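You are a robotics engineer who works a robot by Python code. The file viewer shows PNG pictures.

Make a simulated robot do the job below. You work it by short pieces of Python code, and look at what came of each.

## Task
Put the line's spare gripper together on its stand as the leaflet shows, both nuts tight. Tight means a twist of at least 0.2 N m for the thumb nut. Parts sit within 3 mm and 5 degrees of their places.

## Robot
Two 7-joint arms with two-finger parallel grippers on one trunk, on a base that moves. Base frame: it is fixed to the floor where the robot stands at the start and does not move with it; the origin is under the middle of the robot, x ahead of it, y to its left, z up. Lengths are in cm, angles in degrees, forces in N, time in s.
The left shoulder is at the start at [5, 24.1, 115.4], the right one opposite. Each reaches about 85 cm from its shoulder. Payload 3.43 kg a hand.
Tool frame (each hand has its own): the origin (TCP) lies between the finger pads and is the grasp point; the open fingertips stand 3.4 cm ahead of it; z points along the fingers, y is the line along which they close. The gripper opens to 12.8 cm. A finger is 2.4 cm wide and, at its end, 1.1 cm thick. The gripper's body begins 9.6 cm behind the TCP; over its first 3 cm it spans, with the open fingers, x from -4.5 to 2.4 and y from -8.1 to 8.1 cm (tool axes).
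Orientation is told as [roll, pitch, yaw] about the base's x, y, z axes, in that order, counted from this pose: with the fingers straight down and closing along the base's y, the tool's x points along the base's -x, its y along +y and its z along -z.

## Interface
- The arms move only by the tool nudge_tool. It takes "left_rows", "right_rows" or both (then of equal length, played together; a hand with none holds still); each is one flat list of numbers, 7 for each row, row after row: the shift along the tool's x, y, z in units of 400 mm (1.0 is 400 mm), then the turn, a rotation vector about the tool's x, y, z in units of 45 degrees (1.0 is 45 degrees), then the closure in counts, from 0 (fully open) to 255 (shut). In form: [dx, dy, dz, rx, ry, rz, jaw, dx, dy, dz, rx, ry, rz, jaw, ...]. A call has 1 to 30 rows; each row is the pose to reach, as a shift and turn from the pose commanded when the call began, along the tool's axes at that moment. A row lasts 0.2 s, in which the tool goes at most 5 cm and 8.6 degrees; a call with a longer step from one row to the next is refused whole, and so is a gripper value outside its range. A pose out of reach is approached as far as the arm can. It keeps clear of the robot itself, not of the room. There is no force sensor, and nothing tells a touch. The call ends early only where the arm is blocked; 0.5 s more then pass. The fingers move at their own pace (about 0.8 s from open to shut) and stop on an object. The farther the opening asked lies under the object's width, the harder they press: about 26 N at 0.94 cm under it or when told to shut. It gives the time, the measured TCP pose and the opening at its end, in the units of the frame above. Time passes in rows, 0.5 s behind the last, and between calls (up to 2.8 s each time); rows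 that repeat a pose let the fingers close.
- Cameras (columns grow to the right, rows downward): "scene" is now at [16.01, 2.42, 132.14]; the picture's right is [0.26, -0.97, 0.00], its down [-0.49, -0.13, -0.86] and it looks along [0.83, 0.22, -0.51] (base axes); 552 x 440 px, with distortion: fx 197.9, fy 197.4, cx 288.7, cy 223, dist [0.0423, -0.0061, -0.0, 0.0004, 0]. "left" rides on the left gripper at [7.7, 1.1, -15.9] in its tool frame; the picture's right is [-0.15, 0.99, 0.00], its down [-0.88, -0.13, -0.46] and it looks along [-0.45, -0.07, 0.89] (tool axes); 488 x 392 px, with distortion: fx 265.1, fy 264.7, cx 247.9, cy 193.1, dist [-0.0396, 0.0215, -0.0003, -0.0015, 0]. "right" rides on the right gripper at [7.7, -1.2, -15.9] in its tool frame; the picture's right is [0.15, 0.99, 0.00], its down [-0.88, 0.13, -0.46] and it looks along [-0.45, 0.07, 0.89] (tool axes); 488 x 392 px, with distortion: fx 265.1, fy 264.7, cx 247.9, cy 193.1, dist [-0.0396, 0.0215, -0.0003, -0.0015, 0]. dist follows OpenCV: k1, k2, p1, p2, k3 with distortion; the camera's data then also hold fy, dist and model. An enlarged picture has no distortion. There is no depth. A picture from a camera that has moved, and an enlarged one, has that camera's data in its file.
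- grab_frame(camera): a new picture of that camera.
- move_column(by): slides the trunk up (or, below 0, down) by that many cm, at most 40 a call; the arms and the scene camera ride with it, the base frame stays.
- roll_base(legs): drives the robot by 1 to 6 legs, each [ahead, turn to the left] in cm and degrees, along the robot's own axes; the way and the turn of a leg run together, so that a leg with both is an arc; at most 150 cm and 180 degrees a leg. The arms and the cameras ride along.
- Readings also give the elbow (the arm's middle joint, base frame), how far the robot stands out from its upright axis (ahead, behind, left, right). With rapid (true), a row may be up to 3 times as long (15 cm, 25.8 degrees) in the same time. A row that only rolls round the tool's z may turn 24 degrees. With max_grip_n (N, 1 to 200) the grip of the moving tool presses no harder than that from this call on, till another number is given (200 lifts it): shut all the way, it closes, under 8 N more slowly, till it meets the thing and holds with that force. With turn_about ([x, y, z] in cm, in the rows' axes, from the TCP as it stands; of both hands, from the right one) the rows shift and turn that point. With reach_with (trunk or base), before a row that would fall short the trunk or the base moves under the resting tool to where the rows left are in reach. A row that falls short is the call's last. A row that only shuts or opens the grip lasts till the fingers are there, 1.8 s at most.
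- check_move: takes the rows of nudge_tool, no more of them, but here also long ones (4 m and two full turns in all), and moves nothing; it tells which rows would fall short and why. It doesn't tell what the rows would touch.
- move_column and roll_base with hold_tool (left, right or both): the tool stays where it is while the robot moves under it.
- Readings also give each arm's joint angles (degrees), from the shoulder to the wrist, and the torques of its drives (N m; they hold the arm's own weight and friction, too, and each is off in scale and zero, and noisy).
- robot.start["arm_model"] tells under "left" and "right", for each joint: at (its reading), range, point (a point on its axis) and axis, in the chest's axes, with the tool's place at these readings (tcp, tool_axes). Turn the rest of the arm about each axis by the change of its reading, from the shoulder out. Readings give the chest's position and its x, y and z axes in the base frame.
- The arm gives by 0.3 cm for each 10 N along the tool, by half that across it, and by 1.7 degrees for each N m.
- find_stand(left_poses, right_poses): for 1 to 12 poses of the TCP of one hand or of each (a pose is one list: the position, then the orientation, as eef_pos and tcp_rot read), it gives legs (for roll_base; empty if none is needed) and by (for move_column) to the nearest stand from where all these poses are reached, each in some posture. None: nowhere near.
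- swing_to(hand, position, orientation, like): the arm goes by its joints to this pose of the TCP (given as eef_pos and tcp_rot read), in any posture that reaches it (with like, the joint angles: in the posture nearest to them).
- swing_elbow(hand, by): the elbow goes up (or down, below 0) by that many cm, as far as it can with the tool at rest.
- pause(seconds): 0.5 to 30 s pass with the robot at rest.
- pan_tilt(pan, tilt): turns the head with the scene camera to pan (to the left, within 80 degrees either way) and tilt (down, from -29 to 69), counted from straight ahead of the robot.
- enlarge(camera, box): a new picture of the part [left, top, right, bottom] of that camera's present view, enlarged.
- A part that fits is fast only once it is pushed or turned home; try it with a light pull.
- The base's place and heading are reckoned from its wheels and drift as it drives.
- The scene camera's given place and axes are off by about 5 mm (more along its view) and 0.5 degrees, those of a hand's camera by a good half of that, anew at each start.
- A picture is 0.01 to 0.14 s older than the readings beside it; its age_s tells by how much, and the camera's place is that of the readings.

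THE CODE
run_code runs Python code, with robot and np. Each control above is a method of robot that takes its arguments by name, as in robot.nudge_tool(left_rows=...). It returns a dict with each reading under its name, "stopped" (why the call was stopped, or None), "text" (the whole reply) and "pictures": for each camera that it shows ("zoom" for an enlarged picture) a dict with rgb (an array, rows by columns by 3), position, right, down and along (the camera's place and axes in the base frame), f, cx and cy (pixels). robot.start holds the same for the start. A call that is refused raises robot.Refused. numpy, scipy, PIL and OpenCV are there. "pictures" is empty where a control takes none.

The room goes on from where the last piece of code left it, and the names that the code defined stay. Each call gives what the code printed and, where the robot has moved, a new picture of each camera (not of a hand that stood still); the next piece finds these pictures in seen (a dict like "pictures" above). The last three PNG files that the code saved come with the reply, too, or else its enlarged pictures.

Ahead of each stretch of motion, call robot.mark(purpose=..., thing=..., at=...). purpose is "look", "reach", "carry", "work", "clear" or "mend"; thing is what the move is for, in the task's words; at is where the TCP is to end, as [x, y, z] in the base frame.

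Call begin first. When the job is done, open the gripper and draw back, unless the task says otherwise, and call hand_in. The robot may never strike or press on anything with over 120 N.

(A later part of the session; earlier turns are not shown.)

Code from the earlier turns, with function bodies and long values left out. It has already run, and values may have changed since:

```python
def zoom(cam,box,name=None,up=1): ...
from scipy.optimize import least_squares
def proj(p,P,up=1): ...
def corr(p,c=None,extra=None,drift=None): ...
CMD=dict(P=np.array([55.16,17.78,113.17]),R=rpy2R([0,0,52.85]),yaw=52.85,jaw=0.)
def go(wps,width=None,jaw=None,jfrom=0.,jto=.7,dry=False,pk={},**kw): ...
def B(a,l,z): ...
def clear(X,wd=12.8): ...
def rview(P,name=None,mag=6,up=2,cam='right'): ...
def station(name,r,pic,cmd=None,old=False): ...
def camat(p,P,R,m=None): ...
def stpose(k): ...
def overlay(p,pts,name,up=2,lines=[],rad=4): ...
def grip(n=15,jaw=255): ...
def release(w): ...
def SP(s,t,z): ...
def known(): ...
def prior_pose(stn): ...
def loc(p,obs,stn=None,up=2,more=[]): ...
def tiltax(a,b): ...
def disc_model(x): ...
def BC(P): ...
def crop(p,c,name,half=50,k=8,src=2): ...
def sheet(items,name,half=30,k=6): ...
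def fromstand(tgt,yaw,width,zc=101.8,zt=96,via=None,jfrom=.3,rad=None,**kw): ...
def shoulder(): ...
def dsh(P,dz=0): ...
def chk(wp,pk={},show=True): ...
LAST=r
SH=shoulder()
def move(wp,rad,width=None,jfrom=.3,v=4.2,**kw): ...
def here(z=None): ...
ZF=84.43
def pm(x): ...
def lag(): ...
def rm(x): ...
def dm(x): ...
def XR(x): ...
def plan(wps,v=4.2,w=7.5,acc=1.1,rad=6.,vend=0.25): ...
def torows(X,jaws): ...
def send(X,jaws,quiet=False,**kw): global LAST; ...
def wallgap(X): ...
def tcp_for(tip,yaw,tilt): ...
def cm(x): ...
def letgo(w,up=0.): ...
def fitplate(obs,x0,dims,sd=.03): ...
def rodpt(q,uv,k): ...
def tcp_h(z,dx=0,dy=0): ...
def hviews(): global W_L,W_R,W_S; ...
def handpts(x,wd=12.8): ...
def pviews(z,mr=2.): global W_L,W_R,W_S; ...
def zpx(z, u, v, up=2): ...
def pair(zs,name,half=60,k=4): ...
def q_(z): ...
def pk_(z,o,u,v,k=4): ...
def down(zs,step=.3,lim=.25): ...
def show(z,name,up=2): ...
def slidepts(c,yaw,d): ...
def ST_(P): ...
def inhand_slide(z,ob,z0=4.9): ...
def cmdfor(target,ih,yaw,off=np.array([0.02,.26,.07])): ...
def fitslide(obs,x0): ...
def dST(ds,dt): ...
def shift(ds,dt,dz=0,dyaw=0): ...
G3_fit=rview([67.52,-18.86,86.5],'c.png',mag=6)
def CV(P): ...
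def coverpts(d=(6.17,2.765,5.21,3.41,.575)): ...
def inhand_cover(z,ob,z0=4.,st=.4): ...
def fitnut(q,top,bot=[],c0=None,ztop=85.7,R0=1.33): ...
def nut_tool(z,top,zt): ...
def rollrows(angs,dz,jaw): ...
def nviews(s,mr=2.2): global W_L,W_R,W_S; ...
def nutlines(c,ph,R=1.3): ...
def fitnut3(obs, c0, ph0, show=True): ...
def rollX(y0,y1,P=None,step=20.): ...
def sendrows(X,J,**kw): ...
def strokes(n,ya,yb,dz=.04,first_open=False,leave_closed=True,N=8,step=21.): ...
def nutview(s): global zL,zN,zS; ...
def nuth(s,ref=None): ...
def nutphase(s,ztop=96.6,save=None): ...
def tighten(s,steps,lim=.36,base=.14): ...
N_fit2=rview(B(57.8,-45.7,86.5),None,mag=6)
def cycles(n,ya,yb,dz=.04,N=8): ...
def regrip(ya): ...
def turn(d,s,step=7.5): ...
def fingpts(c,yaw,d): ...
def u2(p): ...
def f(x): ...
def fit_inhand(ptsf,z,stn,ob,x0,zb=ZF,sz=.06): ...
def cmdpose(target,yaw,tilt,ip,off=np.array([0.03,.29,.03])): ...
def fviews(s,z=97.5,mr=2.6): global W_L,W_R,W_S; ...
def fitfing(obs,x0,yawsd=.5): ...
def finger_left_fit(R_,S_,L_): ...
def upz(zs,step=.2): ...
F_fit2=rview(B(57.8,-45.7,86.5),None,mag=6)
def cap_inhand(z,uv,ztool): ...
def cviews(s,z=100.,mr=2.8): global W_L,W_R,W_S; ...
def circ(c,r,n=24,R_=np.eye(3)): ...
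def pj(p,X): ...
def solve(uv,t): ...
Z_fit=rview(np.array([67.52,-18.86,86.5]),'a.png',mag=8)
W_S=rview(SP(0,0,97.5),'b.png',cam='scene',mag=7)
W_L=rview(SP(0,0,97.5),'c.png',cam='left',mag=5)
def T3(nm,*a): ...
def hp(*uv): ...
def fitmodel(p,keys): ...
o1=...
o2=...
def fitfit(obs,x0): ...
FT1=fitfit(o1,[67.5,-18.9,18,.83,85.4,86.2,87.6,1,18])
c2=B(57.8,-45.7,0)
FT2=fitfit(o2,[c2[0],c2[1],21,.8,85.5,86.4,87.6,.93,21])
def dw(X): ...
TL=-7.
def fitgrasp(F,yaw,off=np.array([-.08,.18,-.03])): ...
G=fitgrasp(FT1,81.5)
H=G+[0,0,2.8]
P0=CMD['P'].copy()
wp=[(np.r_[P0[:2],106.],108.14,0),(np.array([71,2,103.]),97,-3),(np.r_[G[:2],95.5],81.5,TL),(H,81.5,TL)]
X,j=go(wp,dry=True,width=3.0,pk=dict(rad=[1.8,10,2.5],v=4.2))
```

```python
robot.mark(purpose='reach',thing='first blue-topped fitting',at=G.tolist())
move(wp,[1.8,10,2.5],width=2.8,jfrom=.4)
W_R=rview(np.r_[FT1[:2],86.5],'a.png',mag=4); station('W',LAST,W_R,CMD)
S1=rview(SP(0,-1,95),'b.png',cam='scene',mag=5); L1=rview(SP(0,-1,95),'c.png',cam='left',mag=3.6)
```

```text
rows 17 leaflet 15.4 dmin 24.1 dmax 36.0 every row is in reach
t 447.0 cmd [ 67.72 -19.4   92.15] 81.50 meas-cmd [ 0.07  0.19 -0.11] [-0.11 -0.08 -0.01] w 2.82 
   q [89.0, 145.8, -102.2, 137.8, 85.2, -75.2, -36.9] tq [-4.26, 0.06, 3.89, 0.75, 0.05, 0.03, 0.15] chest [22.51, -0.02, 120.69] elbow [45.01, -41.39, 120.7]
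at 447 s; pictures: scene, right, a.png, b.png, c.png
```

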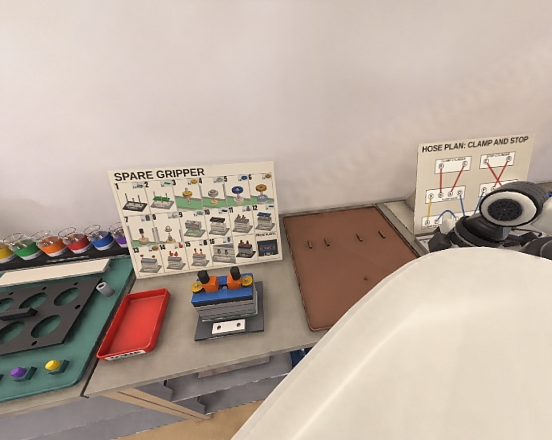

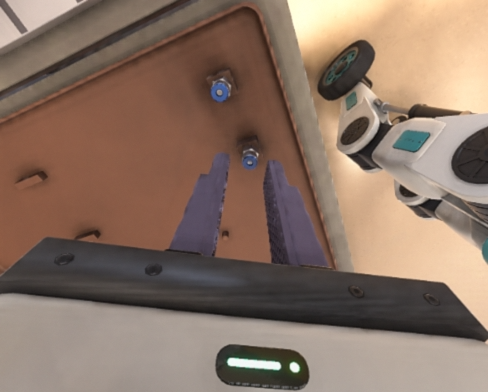

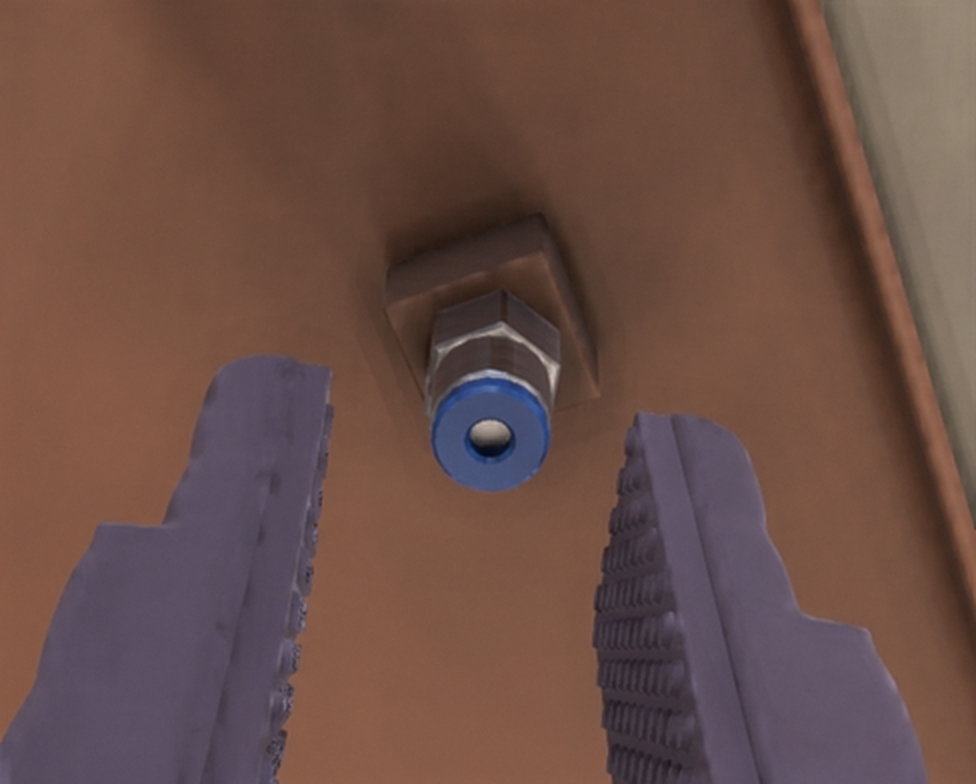

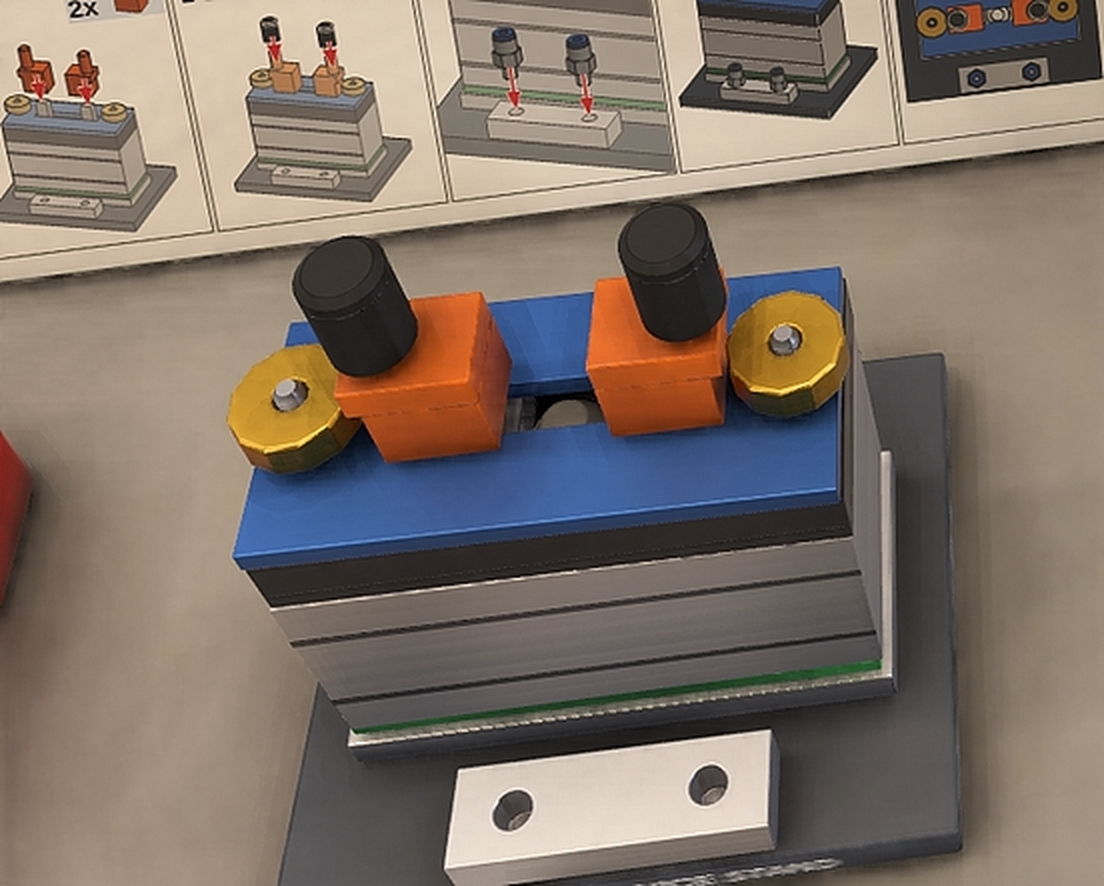

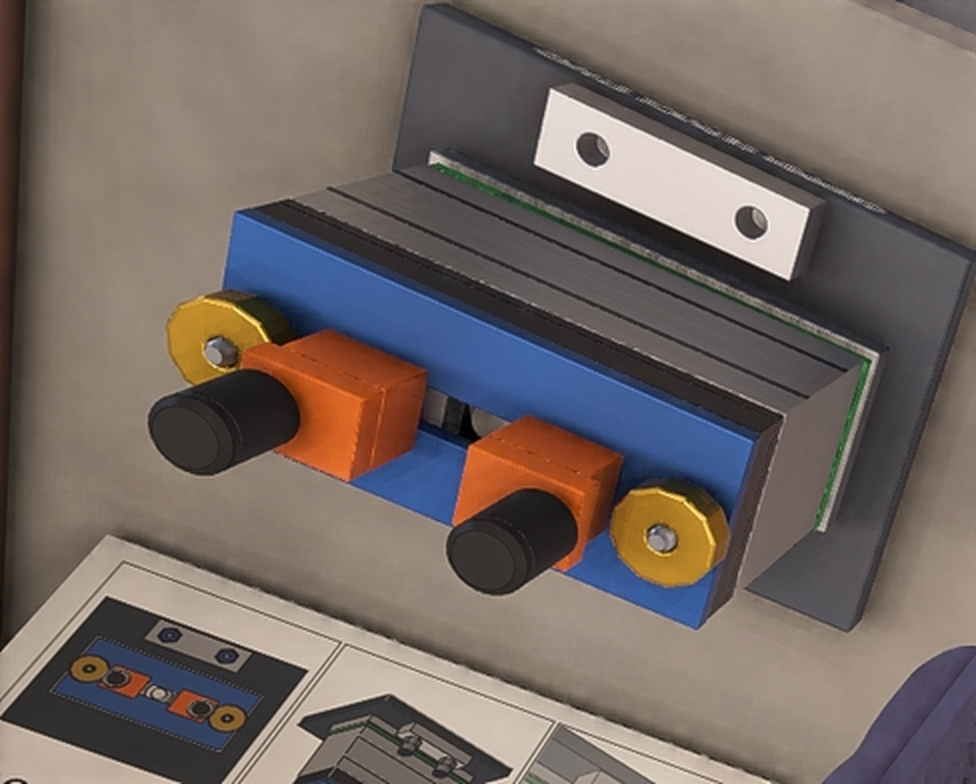

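```python
P,R=prior_pose('W'); print(P-CMD['P'])
def fitpos(z,P,R,ob,F):
    q=camat(z,P,R)
    def f(p):
        m=F.copy(); m[:2]=p[:2]; m[2]=p[2]; m[8]=p[2]-.3; X=fitmodel(m,list(ob))+[0,0,p[3]]
        return np.r_[((proj(q,X,2)-np.array(list(ob.values())))/2).ravel(),p[3]/.08]
    r=least_squares(f,[F[0],F[1],F[2],0],loss='soft_l1'); print(np.round(r.x,2),np.round(r.fun*2)); return r.x
ob=dict(top=(490,440),t4=(501,323),t3=(559,366),t5=(433,349),b4=(505,291),b3=(560,329),b5=(438,312),H2=(544,249),H3=(388,306),H1=(599,397),F2=(542,213),F3=(389,269))
x=fitpos(W_R,P,R,ob,FT1)
print('in tool after 2.8 down', R.T@(np.r_[x[:2],86.4+x[3]]-(P-[0,0,2.8])))
Z2=rview(np.r_[FT2[:2],86.5],'a.png',mag=8)
```

```text
[-0.    0.19 -0.04]
[ 67.56 -18.93  21.43   0.01] [ 1.  0.  2. -0.  1. -1.  2. -2. -1. -2. -1.  1.  0.  1. -1.  3. -4.  2.  0.  0. -0. -0.  1. -1.  0.]
in tool after 2.8 down [0.1  0.2  2.92]
at 447 s; pictures: a.png
```

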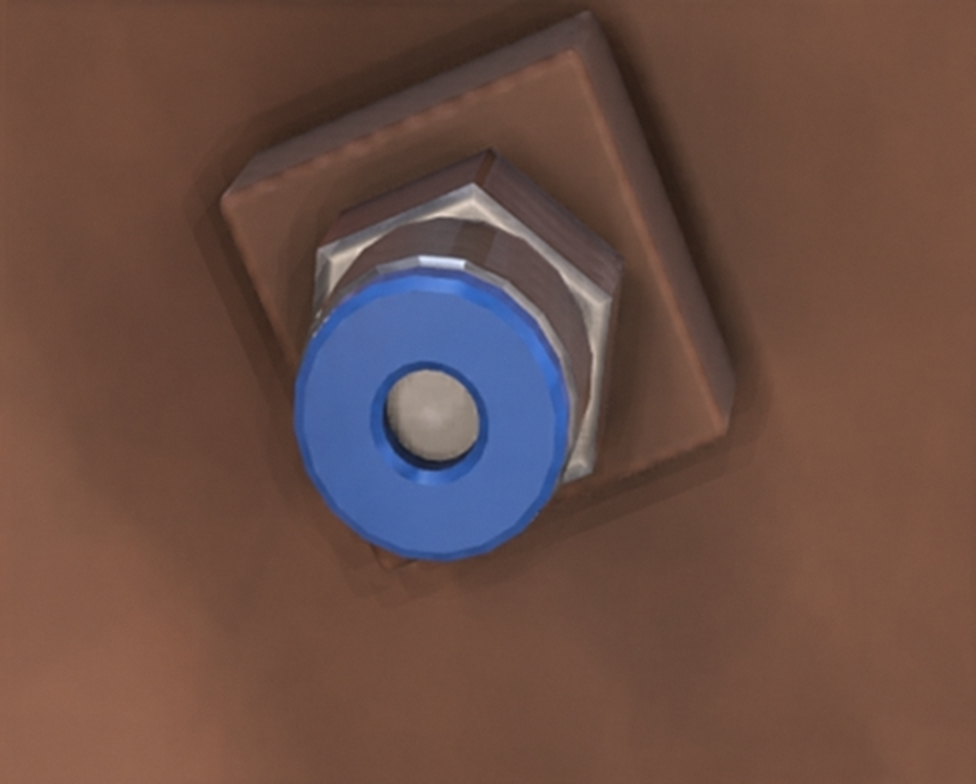

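```python
ob2=dict(top=(429,423),t4=(473,184),t3=(612,301),t5=(318,250),t2=(592,473),b4=(490,151),b3=(624,263),H2=(577,52),H3=(224,201),H1=(727,431),F2=(586,12),F3=(256,155))
x2=fitpos(Z2,P,R,ob2,FT2); D21=x2[:2]-x[:2]; FT1[:2]=x[:2]; FT2[:2]=x2[:2]
G=CMD['P']-[0,0,2.8]+np.r_[(CMD['R']@[.08,.2,0])[:2],0]
robot.mark(purpose='reach',thing='first blue-topped fitting',at=G.tolist())
send([np.r_[G[:2],G[2]+dz,81.5,TL] for dz in (2.1,1.2,.4,0)],[CMD['jaw']]*4)
W_R=rview(np.r_[FT1[:2],86.5],'a.png',mag=5); station('W',LAST,W_R,CMD)
```

```text
[ 69.72 -24.53  21.32   0.12] [ 1.  1.  1.  3. -3. -2.  3.  1. -1. -4.  3. -2. -1. -5. -1. -1. -2.  0. -3.  3.  8.  1.  0.  1.  3.]
t 448.2 cmd [ 67.51 -19.44  89.35] 81.50 meas-cmd [-0.15  0.14  0.02] [-0.21 -0.07 -0.11] w 2.82 
   q [81.6, 143.0, -107.3, 136.7, 82.2, -64.1, -35.5] tq [-3.78, 1.55, 4.14, 1.07, 0.16, -0.01, 0.07] chest [22.52, 0.01, 120.67] elbow [46.96, -41.83, 123.52]
at 448 s; pictures: scene, right, a.png
```

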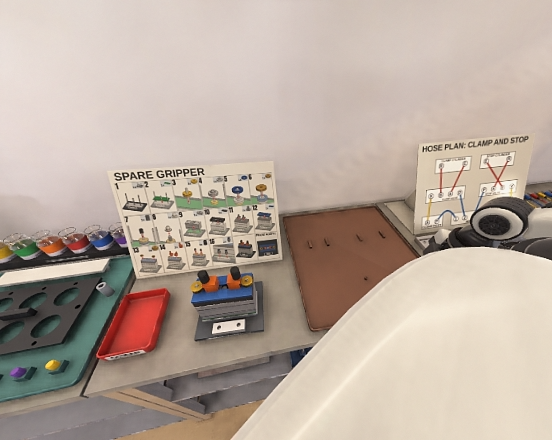

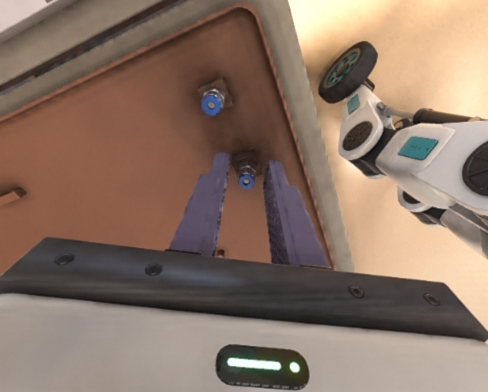

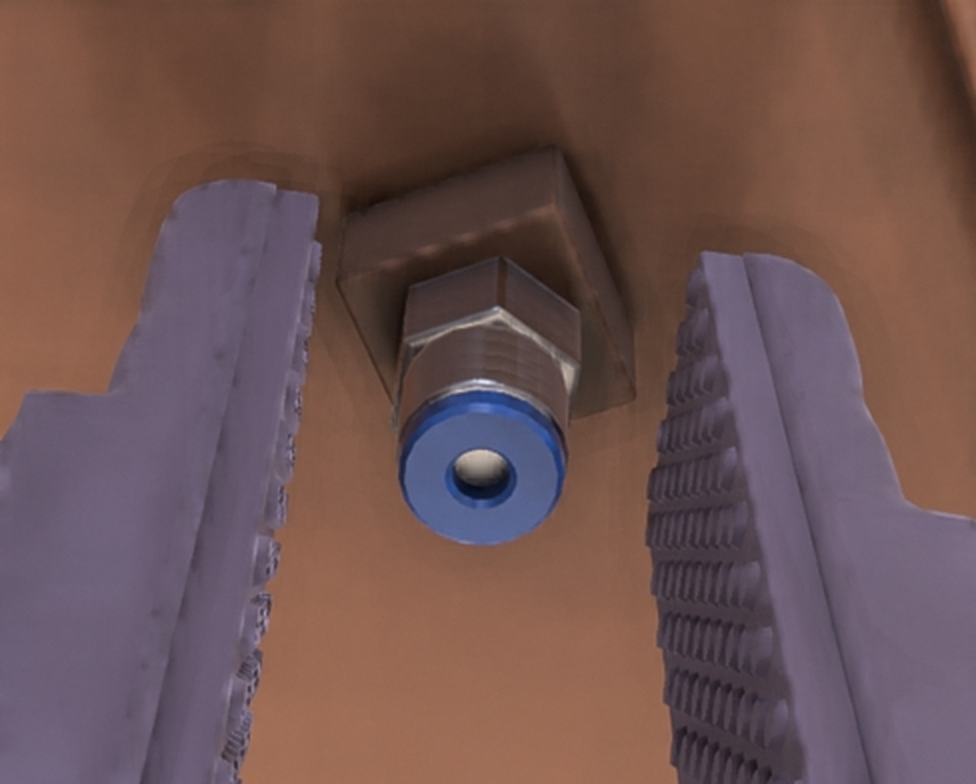

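```python
P,R=prior_pose('W')
ob=dict(top=(481,479),t4=(498,307),t3=(580,365),t5=(402,343),b4=(502,257),b3=(580,312),b5=(411,287),H2=(556,204),H3=(337,281),H1=(636,397),F2=(556,145),F3=(344,217))
x=fitpos(W_R,P,R,ob,FT1)
IF0=R.T@(np.r_[x[:2],85.56+x[3]]-P); print('hex bottom in tool',IF0, 'at 86.4',R.T@(np.r_[x[:2],86.4+x[3]]-P))
if abs(IF0[1])<.12:
    grip(200)
    W_R2=rview(np.r_[FT1[:2],86.5],'a.png',mag=5)
```

```text
[ 67.45 -18.9   21.64   0.08] [ 1. -2.  2.  1. -1. -0.  3. -2. -0. -2. -2. -1. -0.  0. -1.  2. -1.  0. -0.  3. -1. -0.  1.  2.  2.]
hex bottom in tool [ 0.06 -0.01  3.72] at 86.4 [-0.04 -0.02  2.88]
t 448.9 cmd [ 67.51 -19.44  89.35] 81.50 meas-cmd [-0.16  0.14  0.02] [-0.21 -0.07 -0.11] w 1.46 
   q [81.7, 143.0, -107.3, 136.7, 82.2, -64.2, -35.4] tq [-3.54, 1.06, 3.73, 0.86, 0.12, 0.04, 0.1] chest [22.52, -0.01, 120.68] elbow [46.96, -41.83, 123.52]
at 449 s; pictures: scene, right, a.png
```

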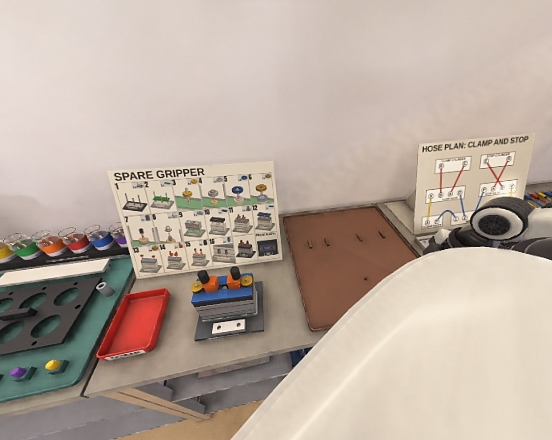

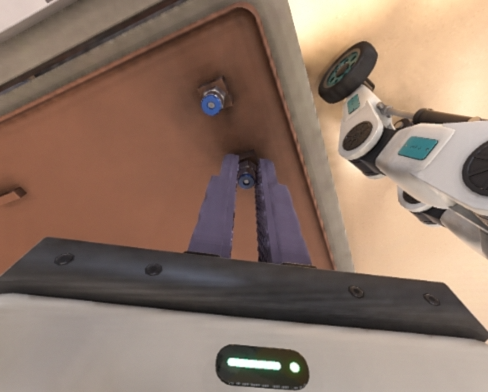

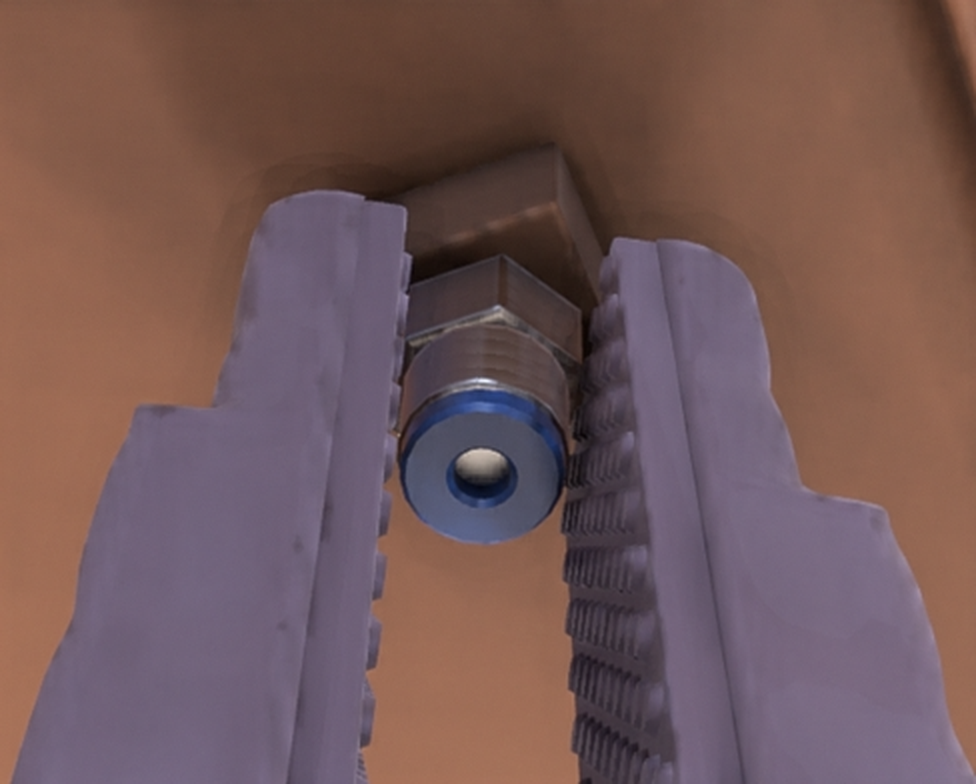

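```python
BOXES=[(-6.4,6.4,-2.96,2.96,85,95.25),(-6.6,6.6,-1.4,1.4,95,97),(-4.3,4.3,-1.1,1.1,95,101)]
def densehand(x,wd):
    pts=[]
    for z in np.arange(-9.6,3.5,.5):
        hw=1.2 if z>0 else 1.5; th=1.1 if z>.5 else 2.3
        pts+=[(a,b*(wd/2+c),z) for a in(-hw,hw) for b in(-1,1) for c in(0,th)]
    pts+=[(a,b,z) for a in(-4.5,-2.4,0,2.4) for b in np.arange(-8.1,8.2,.9) for z in(-9.6,-12.6)]+[(0,0,4.8)]
    return x[:3]+np.array(pts)@XR(x).T
def asmgap(X,wd=1.5):
    o=[]
    for x in np.atleast_2d(X):
        Q=np.array([ST_(p) for p in densehand(x,wd)]); d=9e9
        for b in BOXES:
            lo=np.array(b[0::2]); hi=np.array(b[1::2]); d=min(d,np.linalg.norm(np.maximum(0,np.maximum(lo-Q,Q-hi)),axis=1).min())
        o.append(d)
    return np.array(o)
IF0=np.array([.06,0,3.72]); YS=18.14
def fitplace(s,dz,off=np.array([.03,.26,0])): return cmdpose(SP(s,-5.11,86.71+dz),YS,TL,IF0,off=off)
T=fitplace(2.2,1.6); P0=CMD['P'].copy(); print(T, asmgap(np.r_[fitplace(2.2,-.3),YS,TL]))
wp=[(P0+[0,0,4.2],81.5,TL),(np.array([72,1,99.]),52,TL),(SP(-7,-6.3,101.5),22,TL),(T+dST(0,-.5)+[0,0,3.5],YS,TL),(T,YS,TL)]
RD=[2,10,5,2.5]
X,j=go(wp,dry=True,pk=dict(rad=RD,v=4.2)); print(np.c_[np.round(X,1),np.round(dw(X),1),np.round(asmgap(X),1)]); print(clear(X,6),wallgap(X))
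print(robot.check_move(right_rows=torows(X,j))['text'])
```

```text
[49.05 26.4  92.01] [1.05]
[[ 67.5 -19.4  90.1  81.5  -7.   26.6  35. ]
 [ 67.5 -19.4  91.9  81.5  -7.   26.1  35.2]
 [ 67.9 -17.8  94.   79.1  -7.   25.1  33.7]
 [ 68.7 -14.1  95.   73.8  -7.   24.2  30. ]
 [ 69.5 -10.2  96.   68.2  -7.   24.   26.5]
 [ 70.4  -6.4  97.   62.6  -7.   24.4  23.4]
 [ 70.6  -2.4  98.   56.8  -7.   25.   20.5]
 [ 69.5   1.4  98.9  50.7  -7.   25.   17.5]
 [ 67.1   4.7  99.5  45.3  -7.   24.4  14.5]
 [ 64.    7.4 100.   40.5  -7.   23.6  11.3]
 [ 60.8   9.9 100.3  35.9  -7.   23.5   8.1]
 [ 57.7  12.5 100.7  31.3  -7.   24.2   5.2]
 [ 54.5  15.1 101.1  26.7  -7.   25.6   2.4]
 [ 51.7  18.  100.7  22.7  -7.   28.    2.3]
 [ 50.1  21.3  98.9  20.4  -7.   31.1   1.7]
 [ 49.1  24.4  96.8  19.   -7.   34.2   1.6]
 [ 48.8  26.1  94.6  18.2  -7.   36.1   1.4]
 [ 49.   26.4  92.8  18.1  -7.   36.7   1.2]
 [ 49.1  26.4  92.   18.1  -7.   36.8   1. ]]
16.8 25.9
every row is in reach
at 449 s; pictures: scene
```

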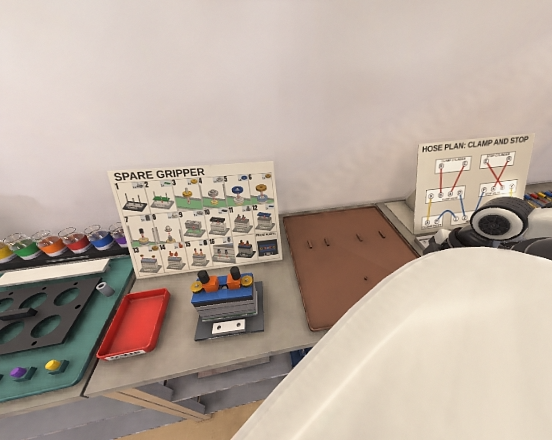

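```python
print(LAST['left_eef_pos'],LAST['left_tcp_rot'],ST_(np.array(LAST['left_eef_pos'])),ST_(np.array(L1['position'])), 'scene cam',ST_(np.array(S1['position'])))
wp=[(P0+[0,0,4.2],81.5,TL),(np.array([72.5,3,100.]),52,TL),(SP(-5.5,-7,103),21,TL),(T+dST(0,-.7)+[0,0,3.5],YS,TL),(T,YS,TL)]
X,j=go(wp,dry=True,pk=dict(rad=RD,v=4.2)); print(np.c_[np.round(X,1),np.round(dw(X),1),np.round(asmgap(X),1)]); print(clear(X,6),wallgap(X))
lp=np.array(LAST['left_eef_pos']); print(min(np.linalg.norm(handpts(x,3)-lp,axis=1).min() for x in X), min(np.linalg.norm(handpts(x,3)-L1['position'],axis=1).min() for x in X))
```

```text
[32.77, 42.77, 124.68] [0.0, -0.1, 52.9] [ 22.59 -15.99 124.68] [ 19.2  -23.04 140.77] scene cam [-12.01 -24.84 135.62]
[[ 67.5 -19.4  90.1  81.5  -7.   26.6  35. ]
 [ 67.5 -19.4  91.9  81.5  -7.   26.1  35.2]
 [ 67.8 -18.   94.   79.6  -7.   25.2  33.9]
 [ 68.6 -14.4  95.   74.9  -7.   24.3  30.4]
 [ 69.5 -10.7  96.1  69.9  -7.   24.   27. ]
 [ 70.3  -6.9  97.2  65.   -7.   24.4  24. ]
 [ 71.1  -3.1  98.3  59.9  -7.   25.4  21.4]
 [ 70.8   0.8  99.3  54.4  -7.   26.1  18.8]
 [ 69.2   4.4 100.2  48.8  -7.   26.   16. ]
 [ 66.5   7.2 100.8  43.7  -7.   25.4  12.7]
 [ 63.2   9.6 101.2  39.2  -7.   24.7   9.5]
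 [ 59.9  11.9 101.7  34.6  -7.   24.7   6.5]
 [ 56.7  14.2 102.1  30.1  -7.   25.5   3.8]
 [ 53.4  16.5 102.6  25.6  -7.   26.9   3. ]
 [ 50.6  19.3 101.9  21.7  -7.   29.3   3.4]
 [ 49.3  22.2  99.6  19.7  -7.   32.    2.3]
 [ 48.7  24.8  96.9  18.7  -7.   34.6   1.9]
 [ 48.7  26.1  94.5  18.2  -7.   36.1   1.5]
 [ 48.9  26.4  92.7  18.1  -7.   36.6   1.2]
 [ 49.1  26.4  92.   18.1  -7.   36.8   1. ]]
16.4 24.8
16.135317857309854 23.04836375206371
at 449 s; pictures: none, as the robot has not moved
```

```python
robot.mark(purpose='carry',thing='first blue-topped fitting',at=T.tolist())
move(wp,RD)
def hviews(s,mr=3.6):
    global W_R,W_S,W_L
    W_R=rview(SP(s*.55,-5.1,87.5),'a.png',mag=mr); W_S=rview(SP(0,-5,88),'b.png',cam='scene',mag=7); W_L=rview(SP(0,-5,88),'c.png',cam='left',mag=7); station('W',LAST,W_R,CMD)
hviews(2.2)
```

```text
rows 20 leaflet 16.4 dmin 24.4 dmax 37.9 every row is in reach
t 453.4 cmd [49.05 26.4  92.01] 18.14 meas-cmd [0.03 0.23 0.08] [-0.06 -0.13 -0.15] w 1.46 
   q [83.2, 21.2, -92.7, 113.7, 76.6, -92.3, 127.7] tq [11.66, 0.06, 4.95, 0.6, -0.12, -0.05, 0.05] chest [22.44, 0.02, 120.51] elbow [69.89, 7.0, 117.13]
at 453 s; pictures: scene, right, a.png, b.png, c.png
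```

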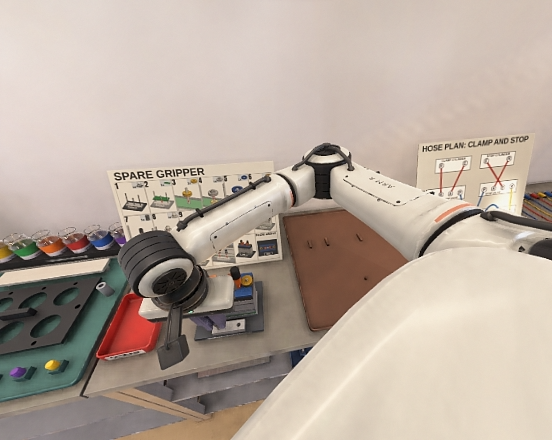

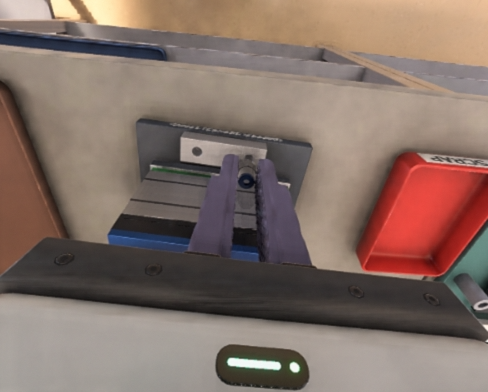

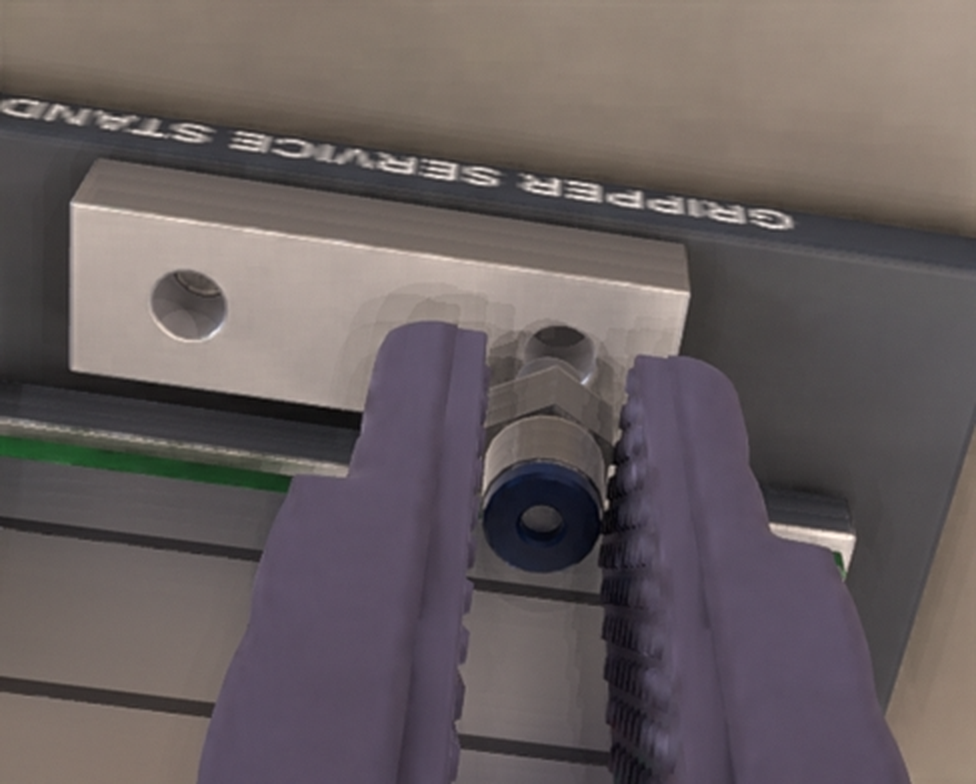

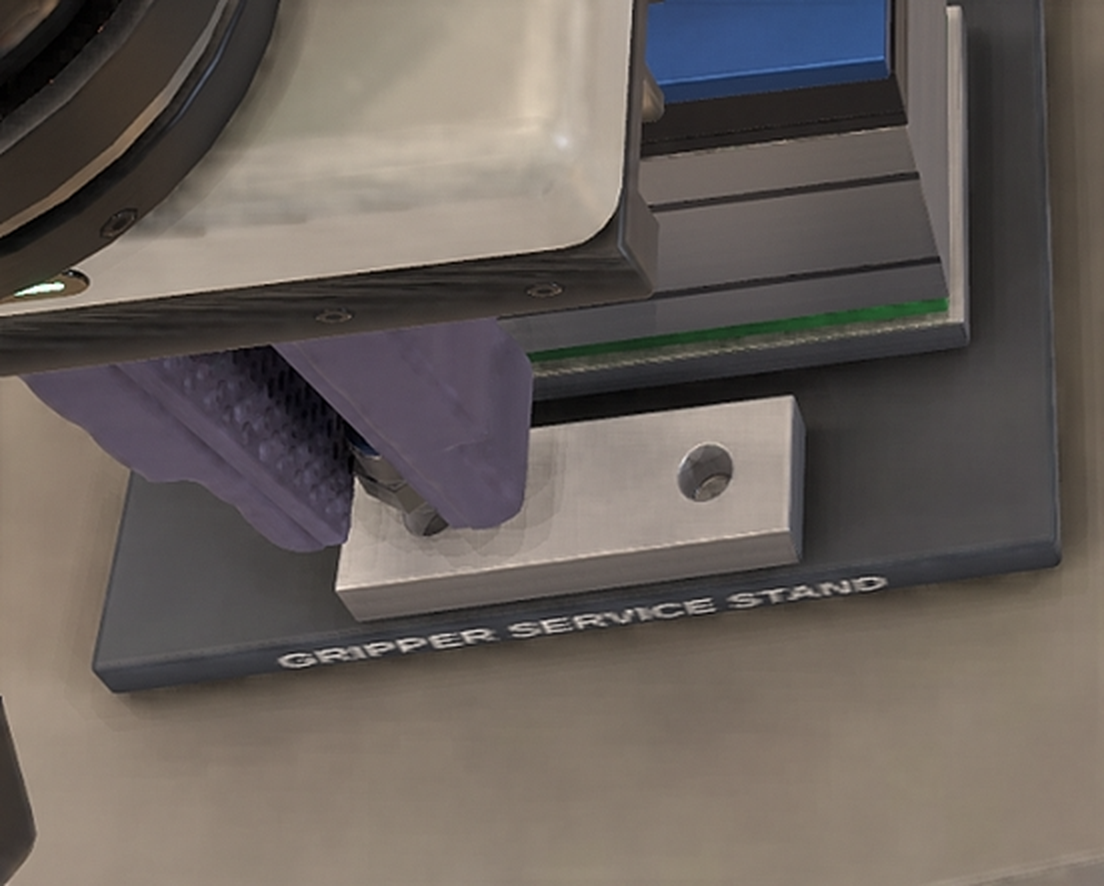

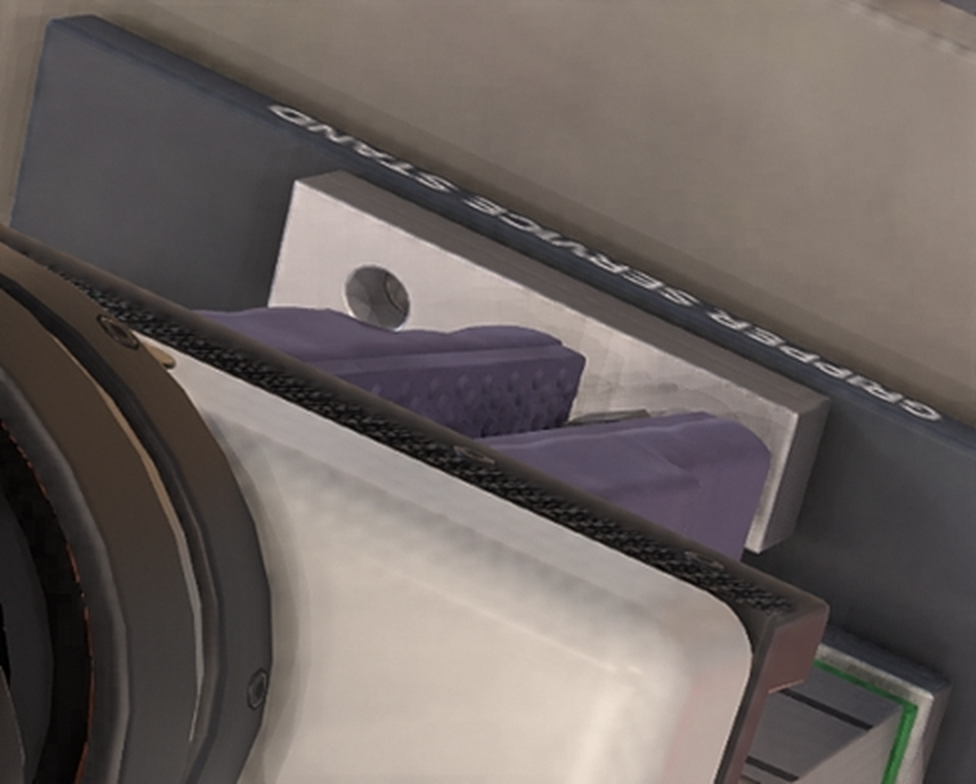

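```python
qR=loc(W_R,dict(holeR=(190,305),blkFR=(71,203),blkBR=(70,370),blkFL=(690,293),plFL=(855,536)),'W')
qS=loc(W_S,dict(holeR=(706,472),blkFL=(336,590),blkFR=(789,529),blkBR=(795,396),plFR=(966,319),cFR=(888,62)))
P,R=stpose('W'); print(P-CMD['P'])
hb=P+R@IF0; ax=R@XR([0,0,0,YS,TL]).T@[0,0,1.]; print('hex bottom',ST_(hb),'stem end',ST_(hb-ax*1.0))
Z=rview(hb+[0,0,.3],'a.png',mag=8); qZ=qR['mk'](Z)
def fitpts(hb,ax,yaw=YS):
    a=np.radians(yaw+60*np.arange(6)); hx=np.c_[.8*np.cos(a),.8*np.sin(a),0*a]
    return np.vstack([hb+hx,hb+hx+ax*.9,circ(hb+ax*2.1,.24,8),circ(hb-ax*1.0,.38,12)])
overlay(qZ,np.vstack([fitpts(hb,ax),circ(SP(2.2,-5.11,86.71),.45,24)]),'b.png',rad=2)
overlay(qS,np.vstack([fitpts(hb,ax),circ(SP(2.2,-5.11,86.71),.45,24),circ(SP(-2.2,-5.11,86.71),.45,24)]),'c.png',rad=1)
```

```text
right loc [ 0.08  0.03  0.05  0.04 -0.01 -0.01] res [-0.5 -0.   0.2  0.2  0.3 -0.3 -0.4 -0.1  0.4  0.5]
W true [49.13 26.59 92.14] true-cmd [0.07 0.19 0.13] [-0.1  -0.14 -0.2 ]
scene loc [-0.09 -0.09  0.05 -0.03 -0.02 -0.05] res [ 0.7  0.4  0.2 -0.3  0.4  0.4 -0.2 -0.3 -0.7  0.8 -0.5 -1. ]
[0.07 0.19 0.13]
hex bottom [ 2.11 -5.09 88.44] stem end [ 2.1  -5.08 87.44]
at 453 s; pictures: a.png, b.png, c.png
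```

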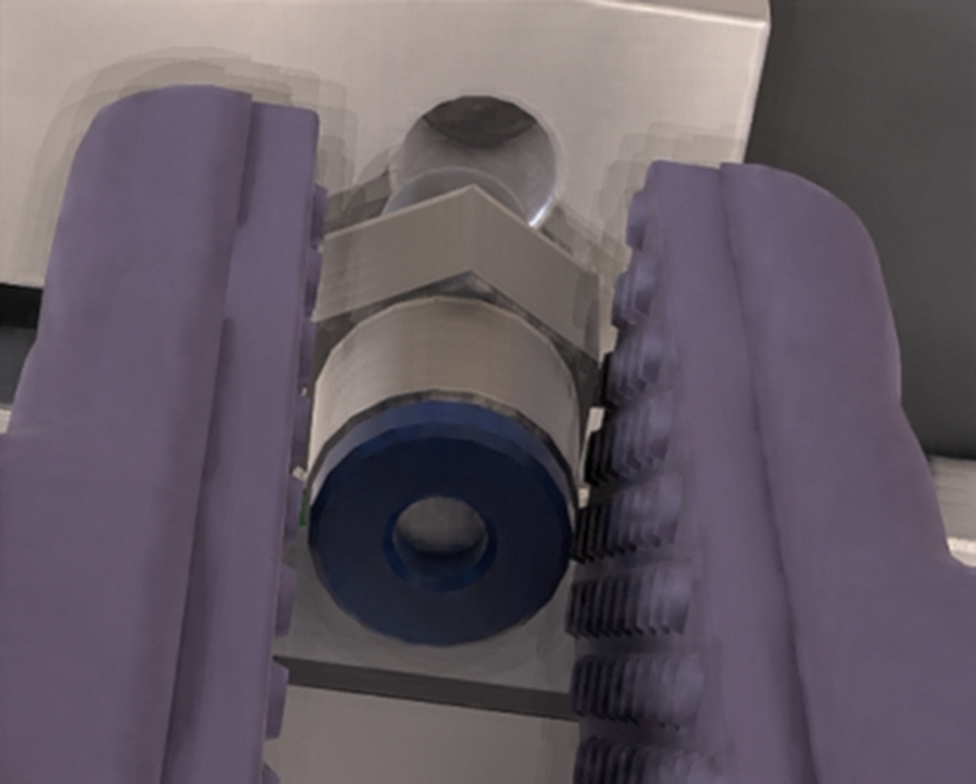

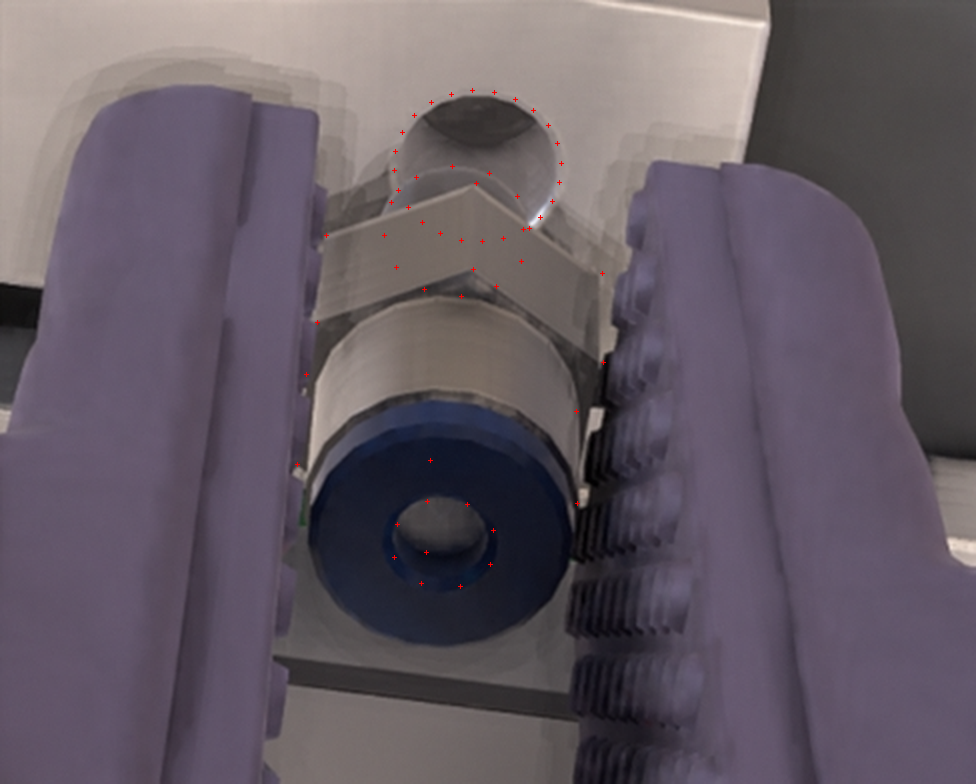

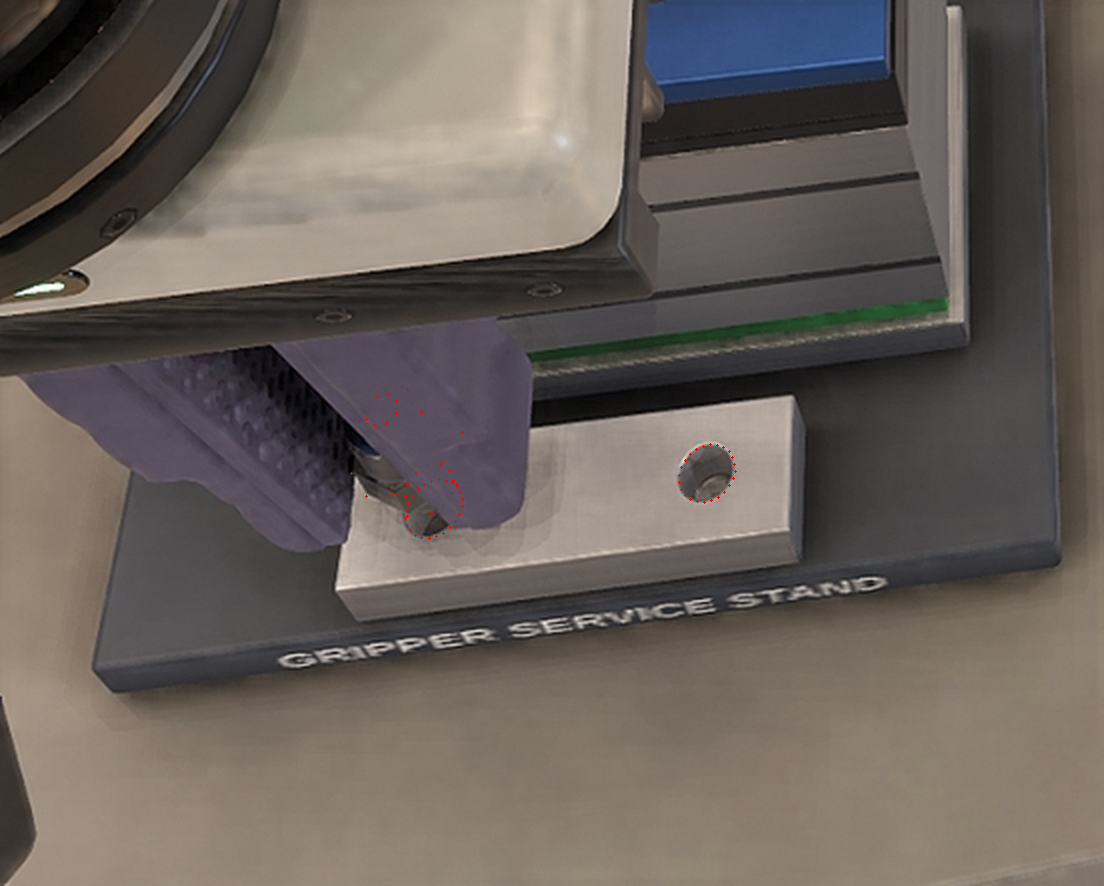

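```python
shift(0.10,-0.03,-0.55); print(np.array(LAST['right_eef_pos'])-CMD['P'])
W_R=rview(SP(1.2,-5.1,87.5),'a.png',mag=3.6); station('W',LAST,W_R,CMD)
Z=rview(SP(2.2,-5.1,88),'b.png',mag=8)
```

```text
[-0.09  0.07  0.04]
at 454 s; pictures: scene, right, a.png, b.png
```

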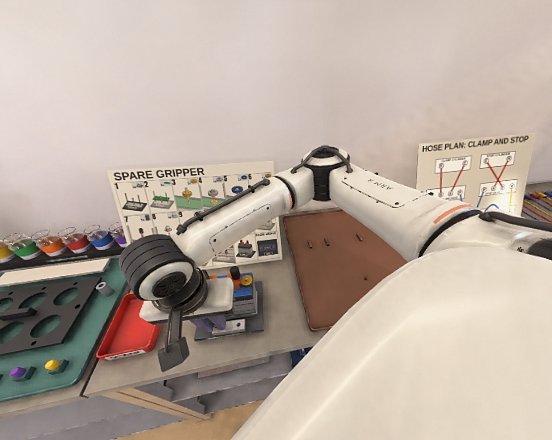

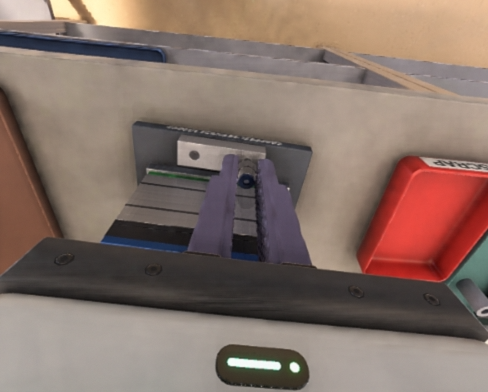

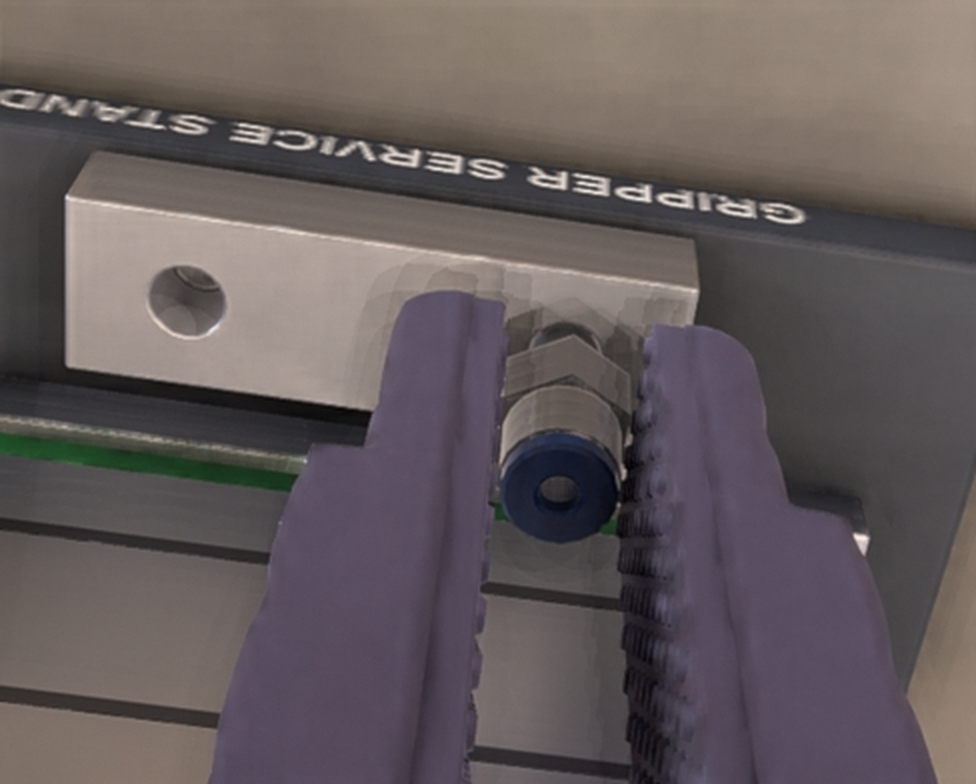

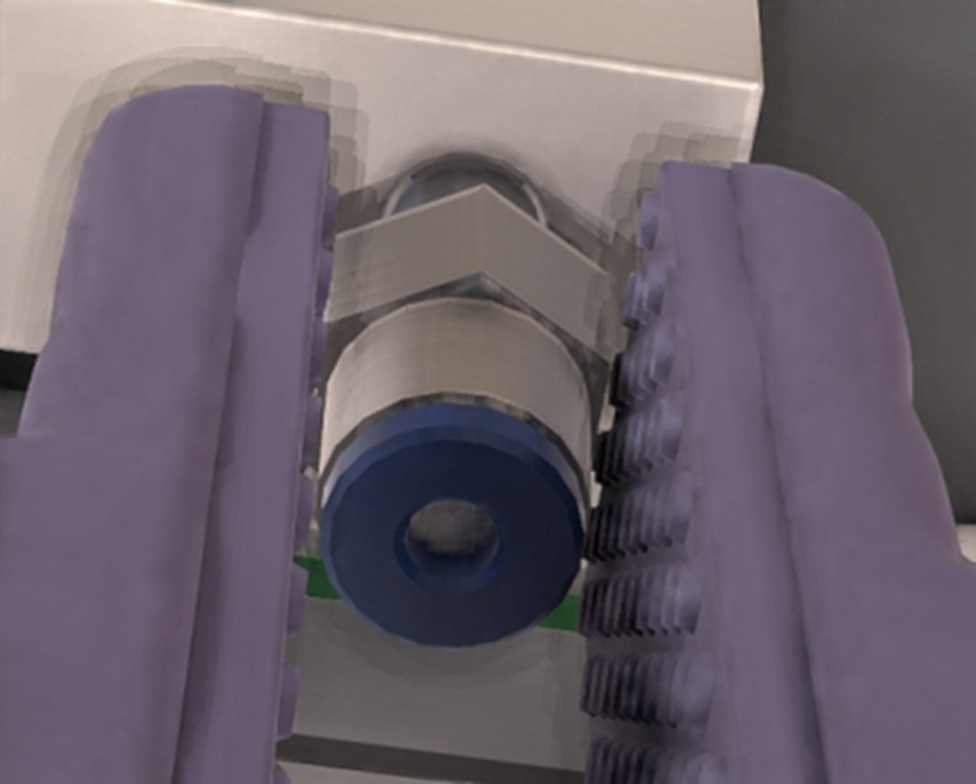

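```python
qR=loc(W_R,dict(holeR=(188,302),blkFR=(67,196),blkBR=(66,367),blkFL=(698,290),plFL=(868,535)),'W')
P,R=stpose('W'); hb=P+R@IF0; ax=R@XR([0,0,0,YS,TL]).T@[0,0,1.]; e=ST_(hb-ax*1.0); print('stem end',e)
if np.hypot(e[0]-2.2,e[1]+5.11)<.09:
    ok=down([91.05,90.6],step=.2,lim=.28); print(ok)
    Z=rview(SP(2.2,-5.1,87.5),'a.png',mag=6)
```

```text
right loc [ 0.11  0.11  0.07  0.06 -0.   -0.03] res [-0.3 -0.5 -0.1  0.9  0.5 -0.6 -0.1 -0.1  0.1  0.8]
W true [49.01 26.69 91.54] true-cmd [0.01 0.2  0.08] [-0.28 -0.19 -0.15]
stem end [ 2.22 -5.17 86.84]
z 91.05 lag 0.13 xy [-0.12 -0.01] [11.71, 0.13, 4.93, -0.14]
z 90.6 lag 0.47 xy [-0.03  0.15] [9.74, -0.67, 3.85, 0.11]
False
at 456 s; pictures: scene, right, a.png
```

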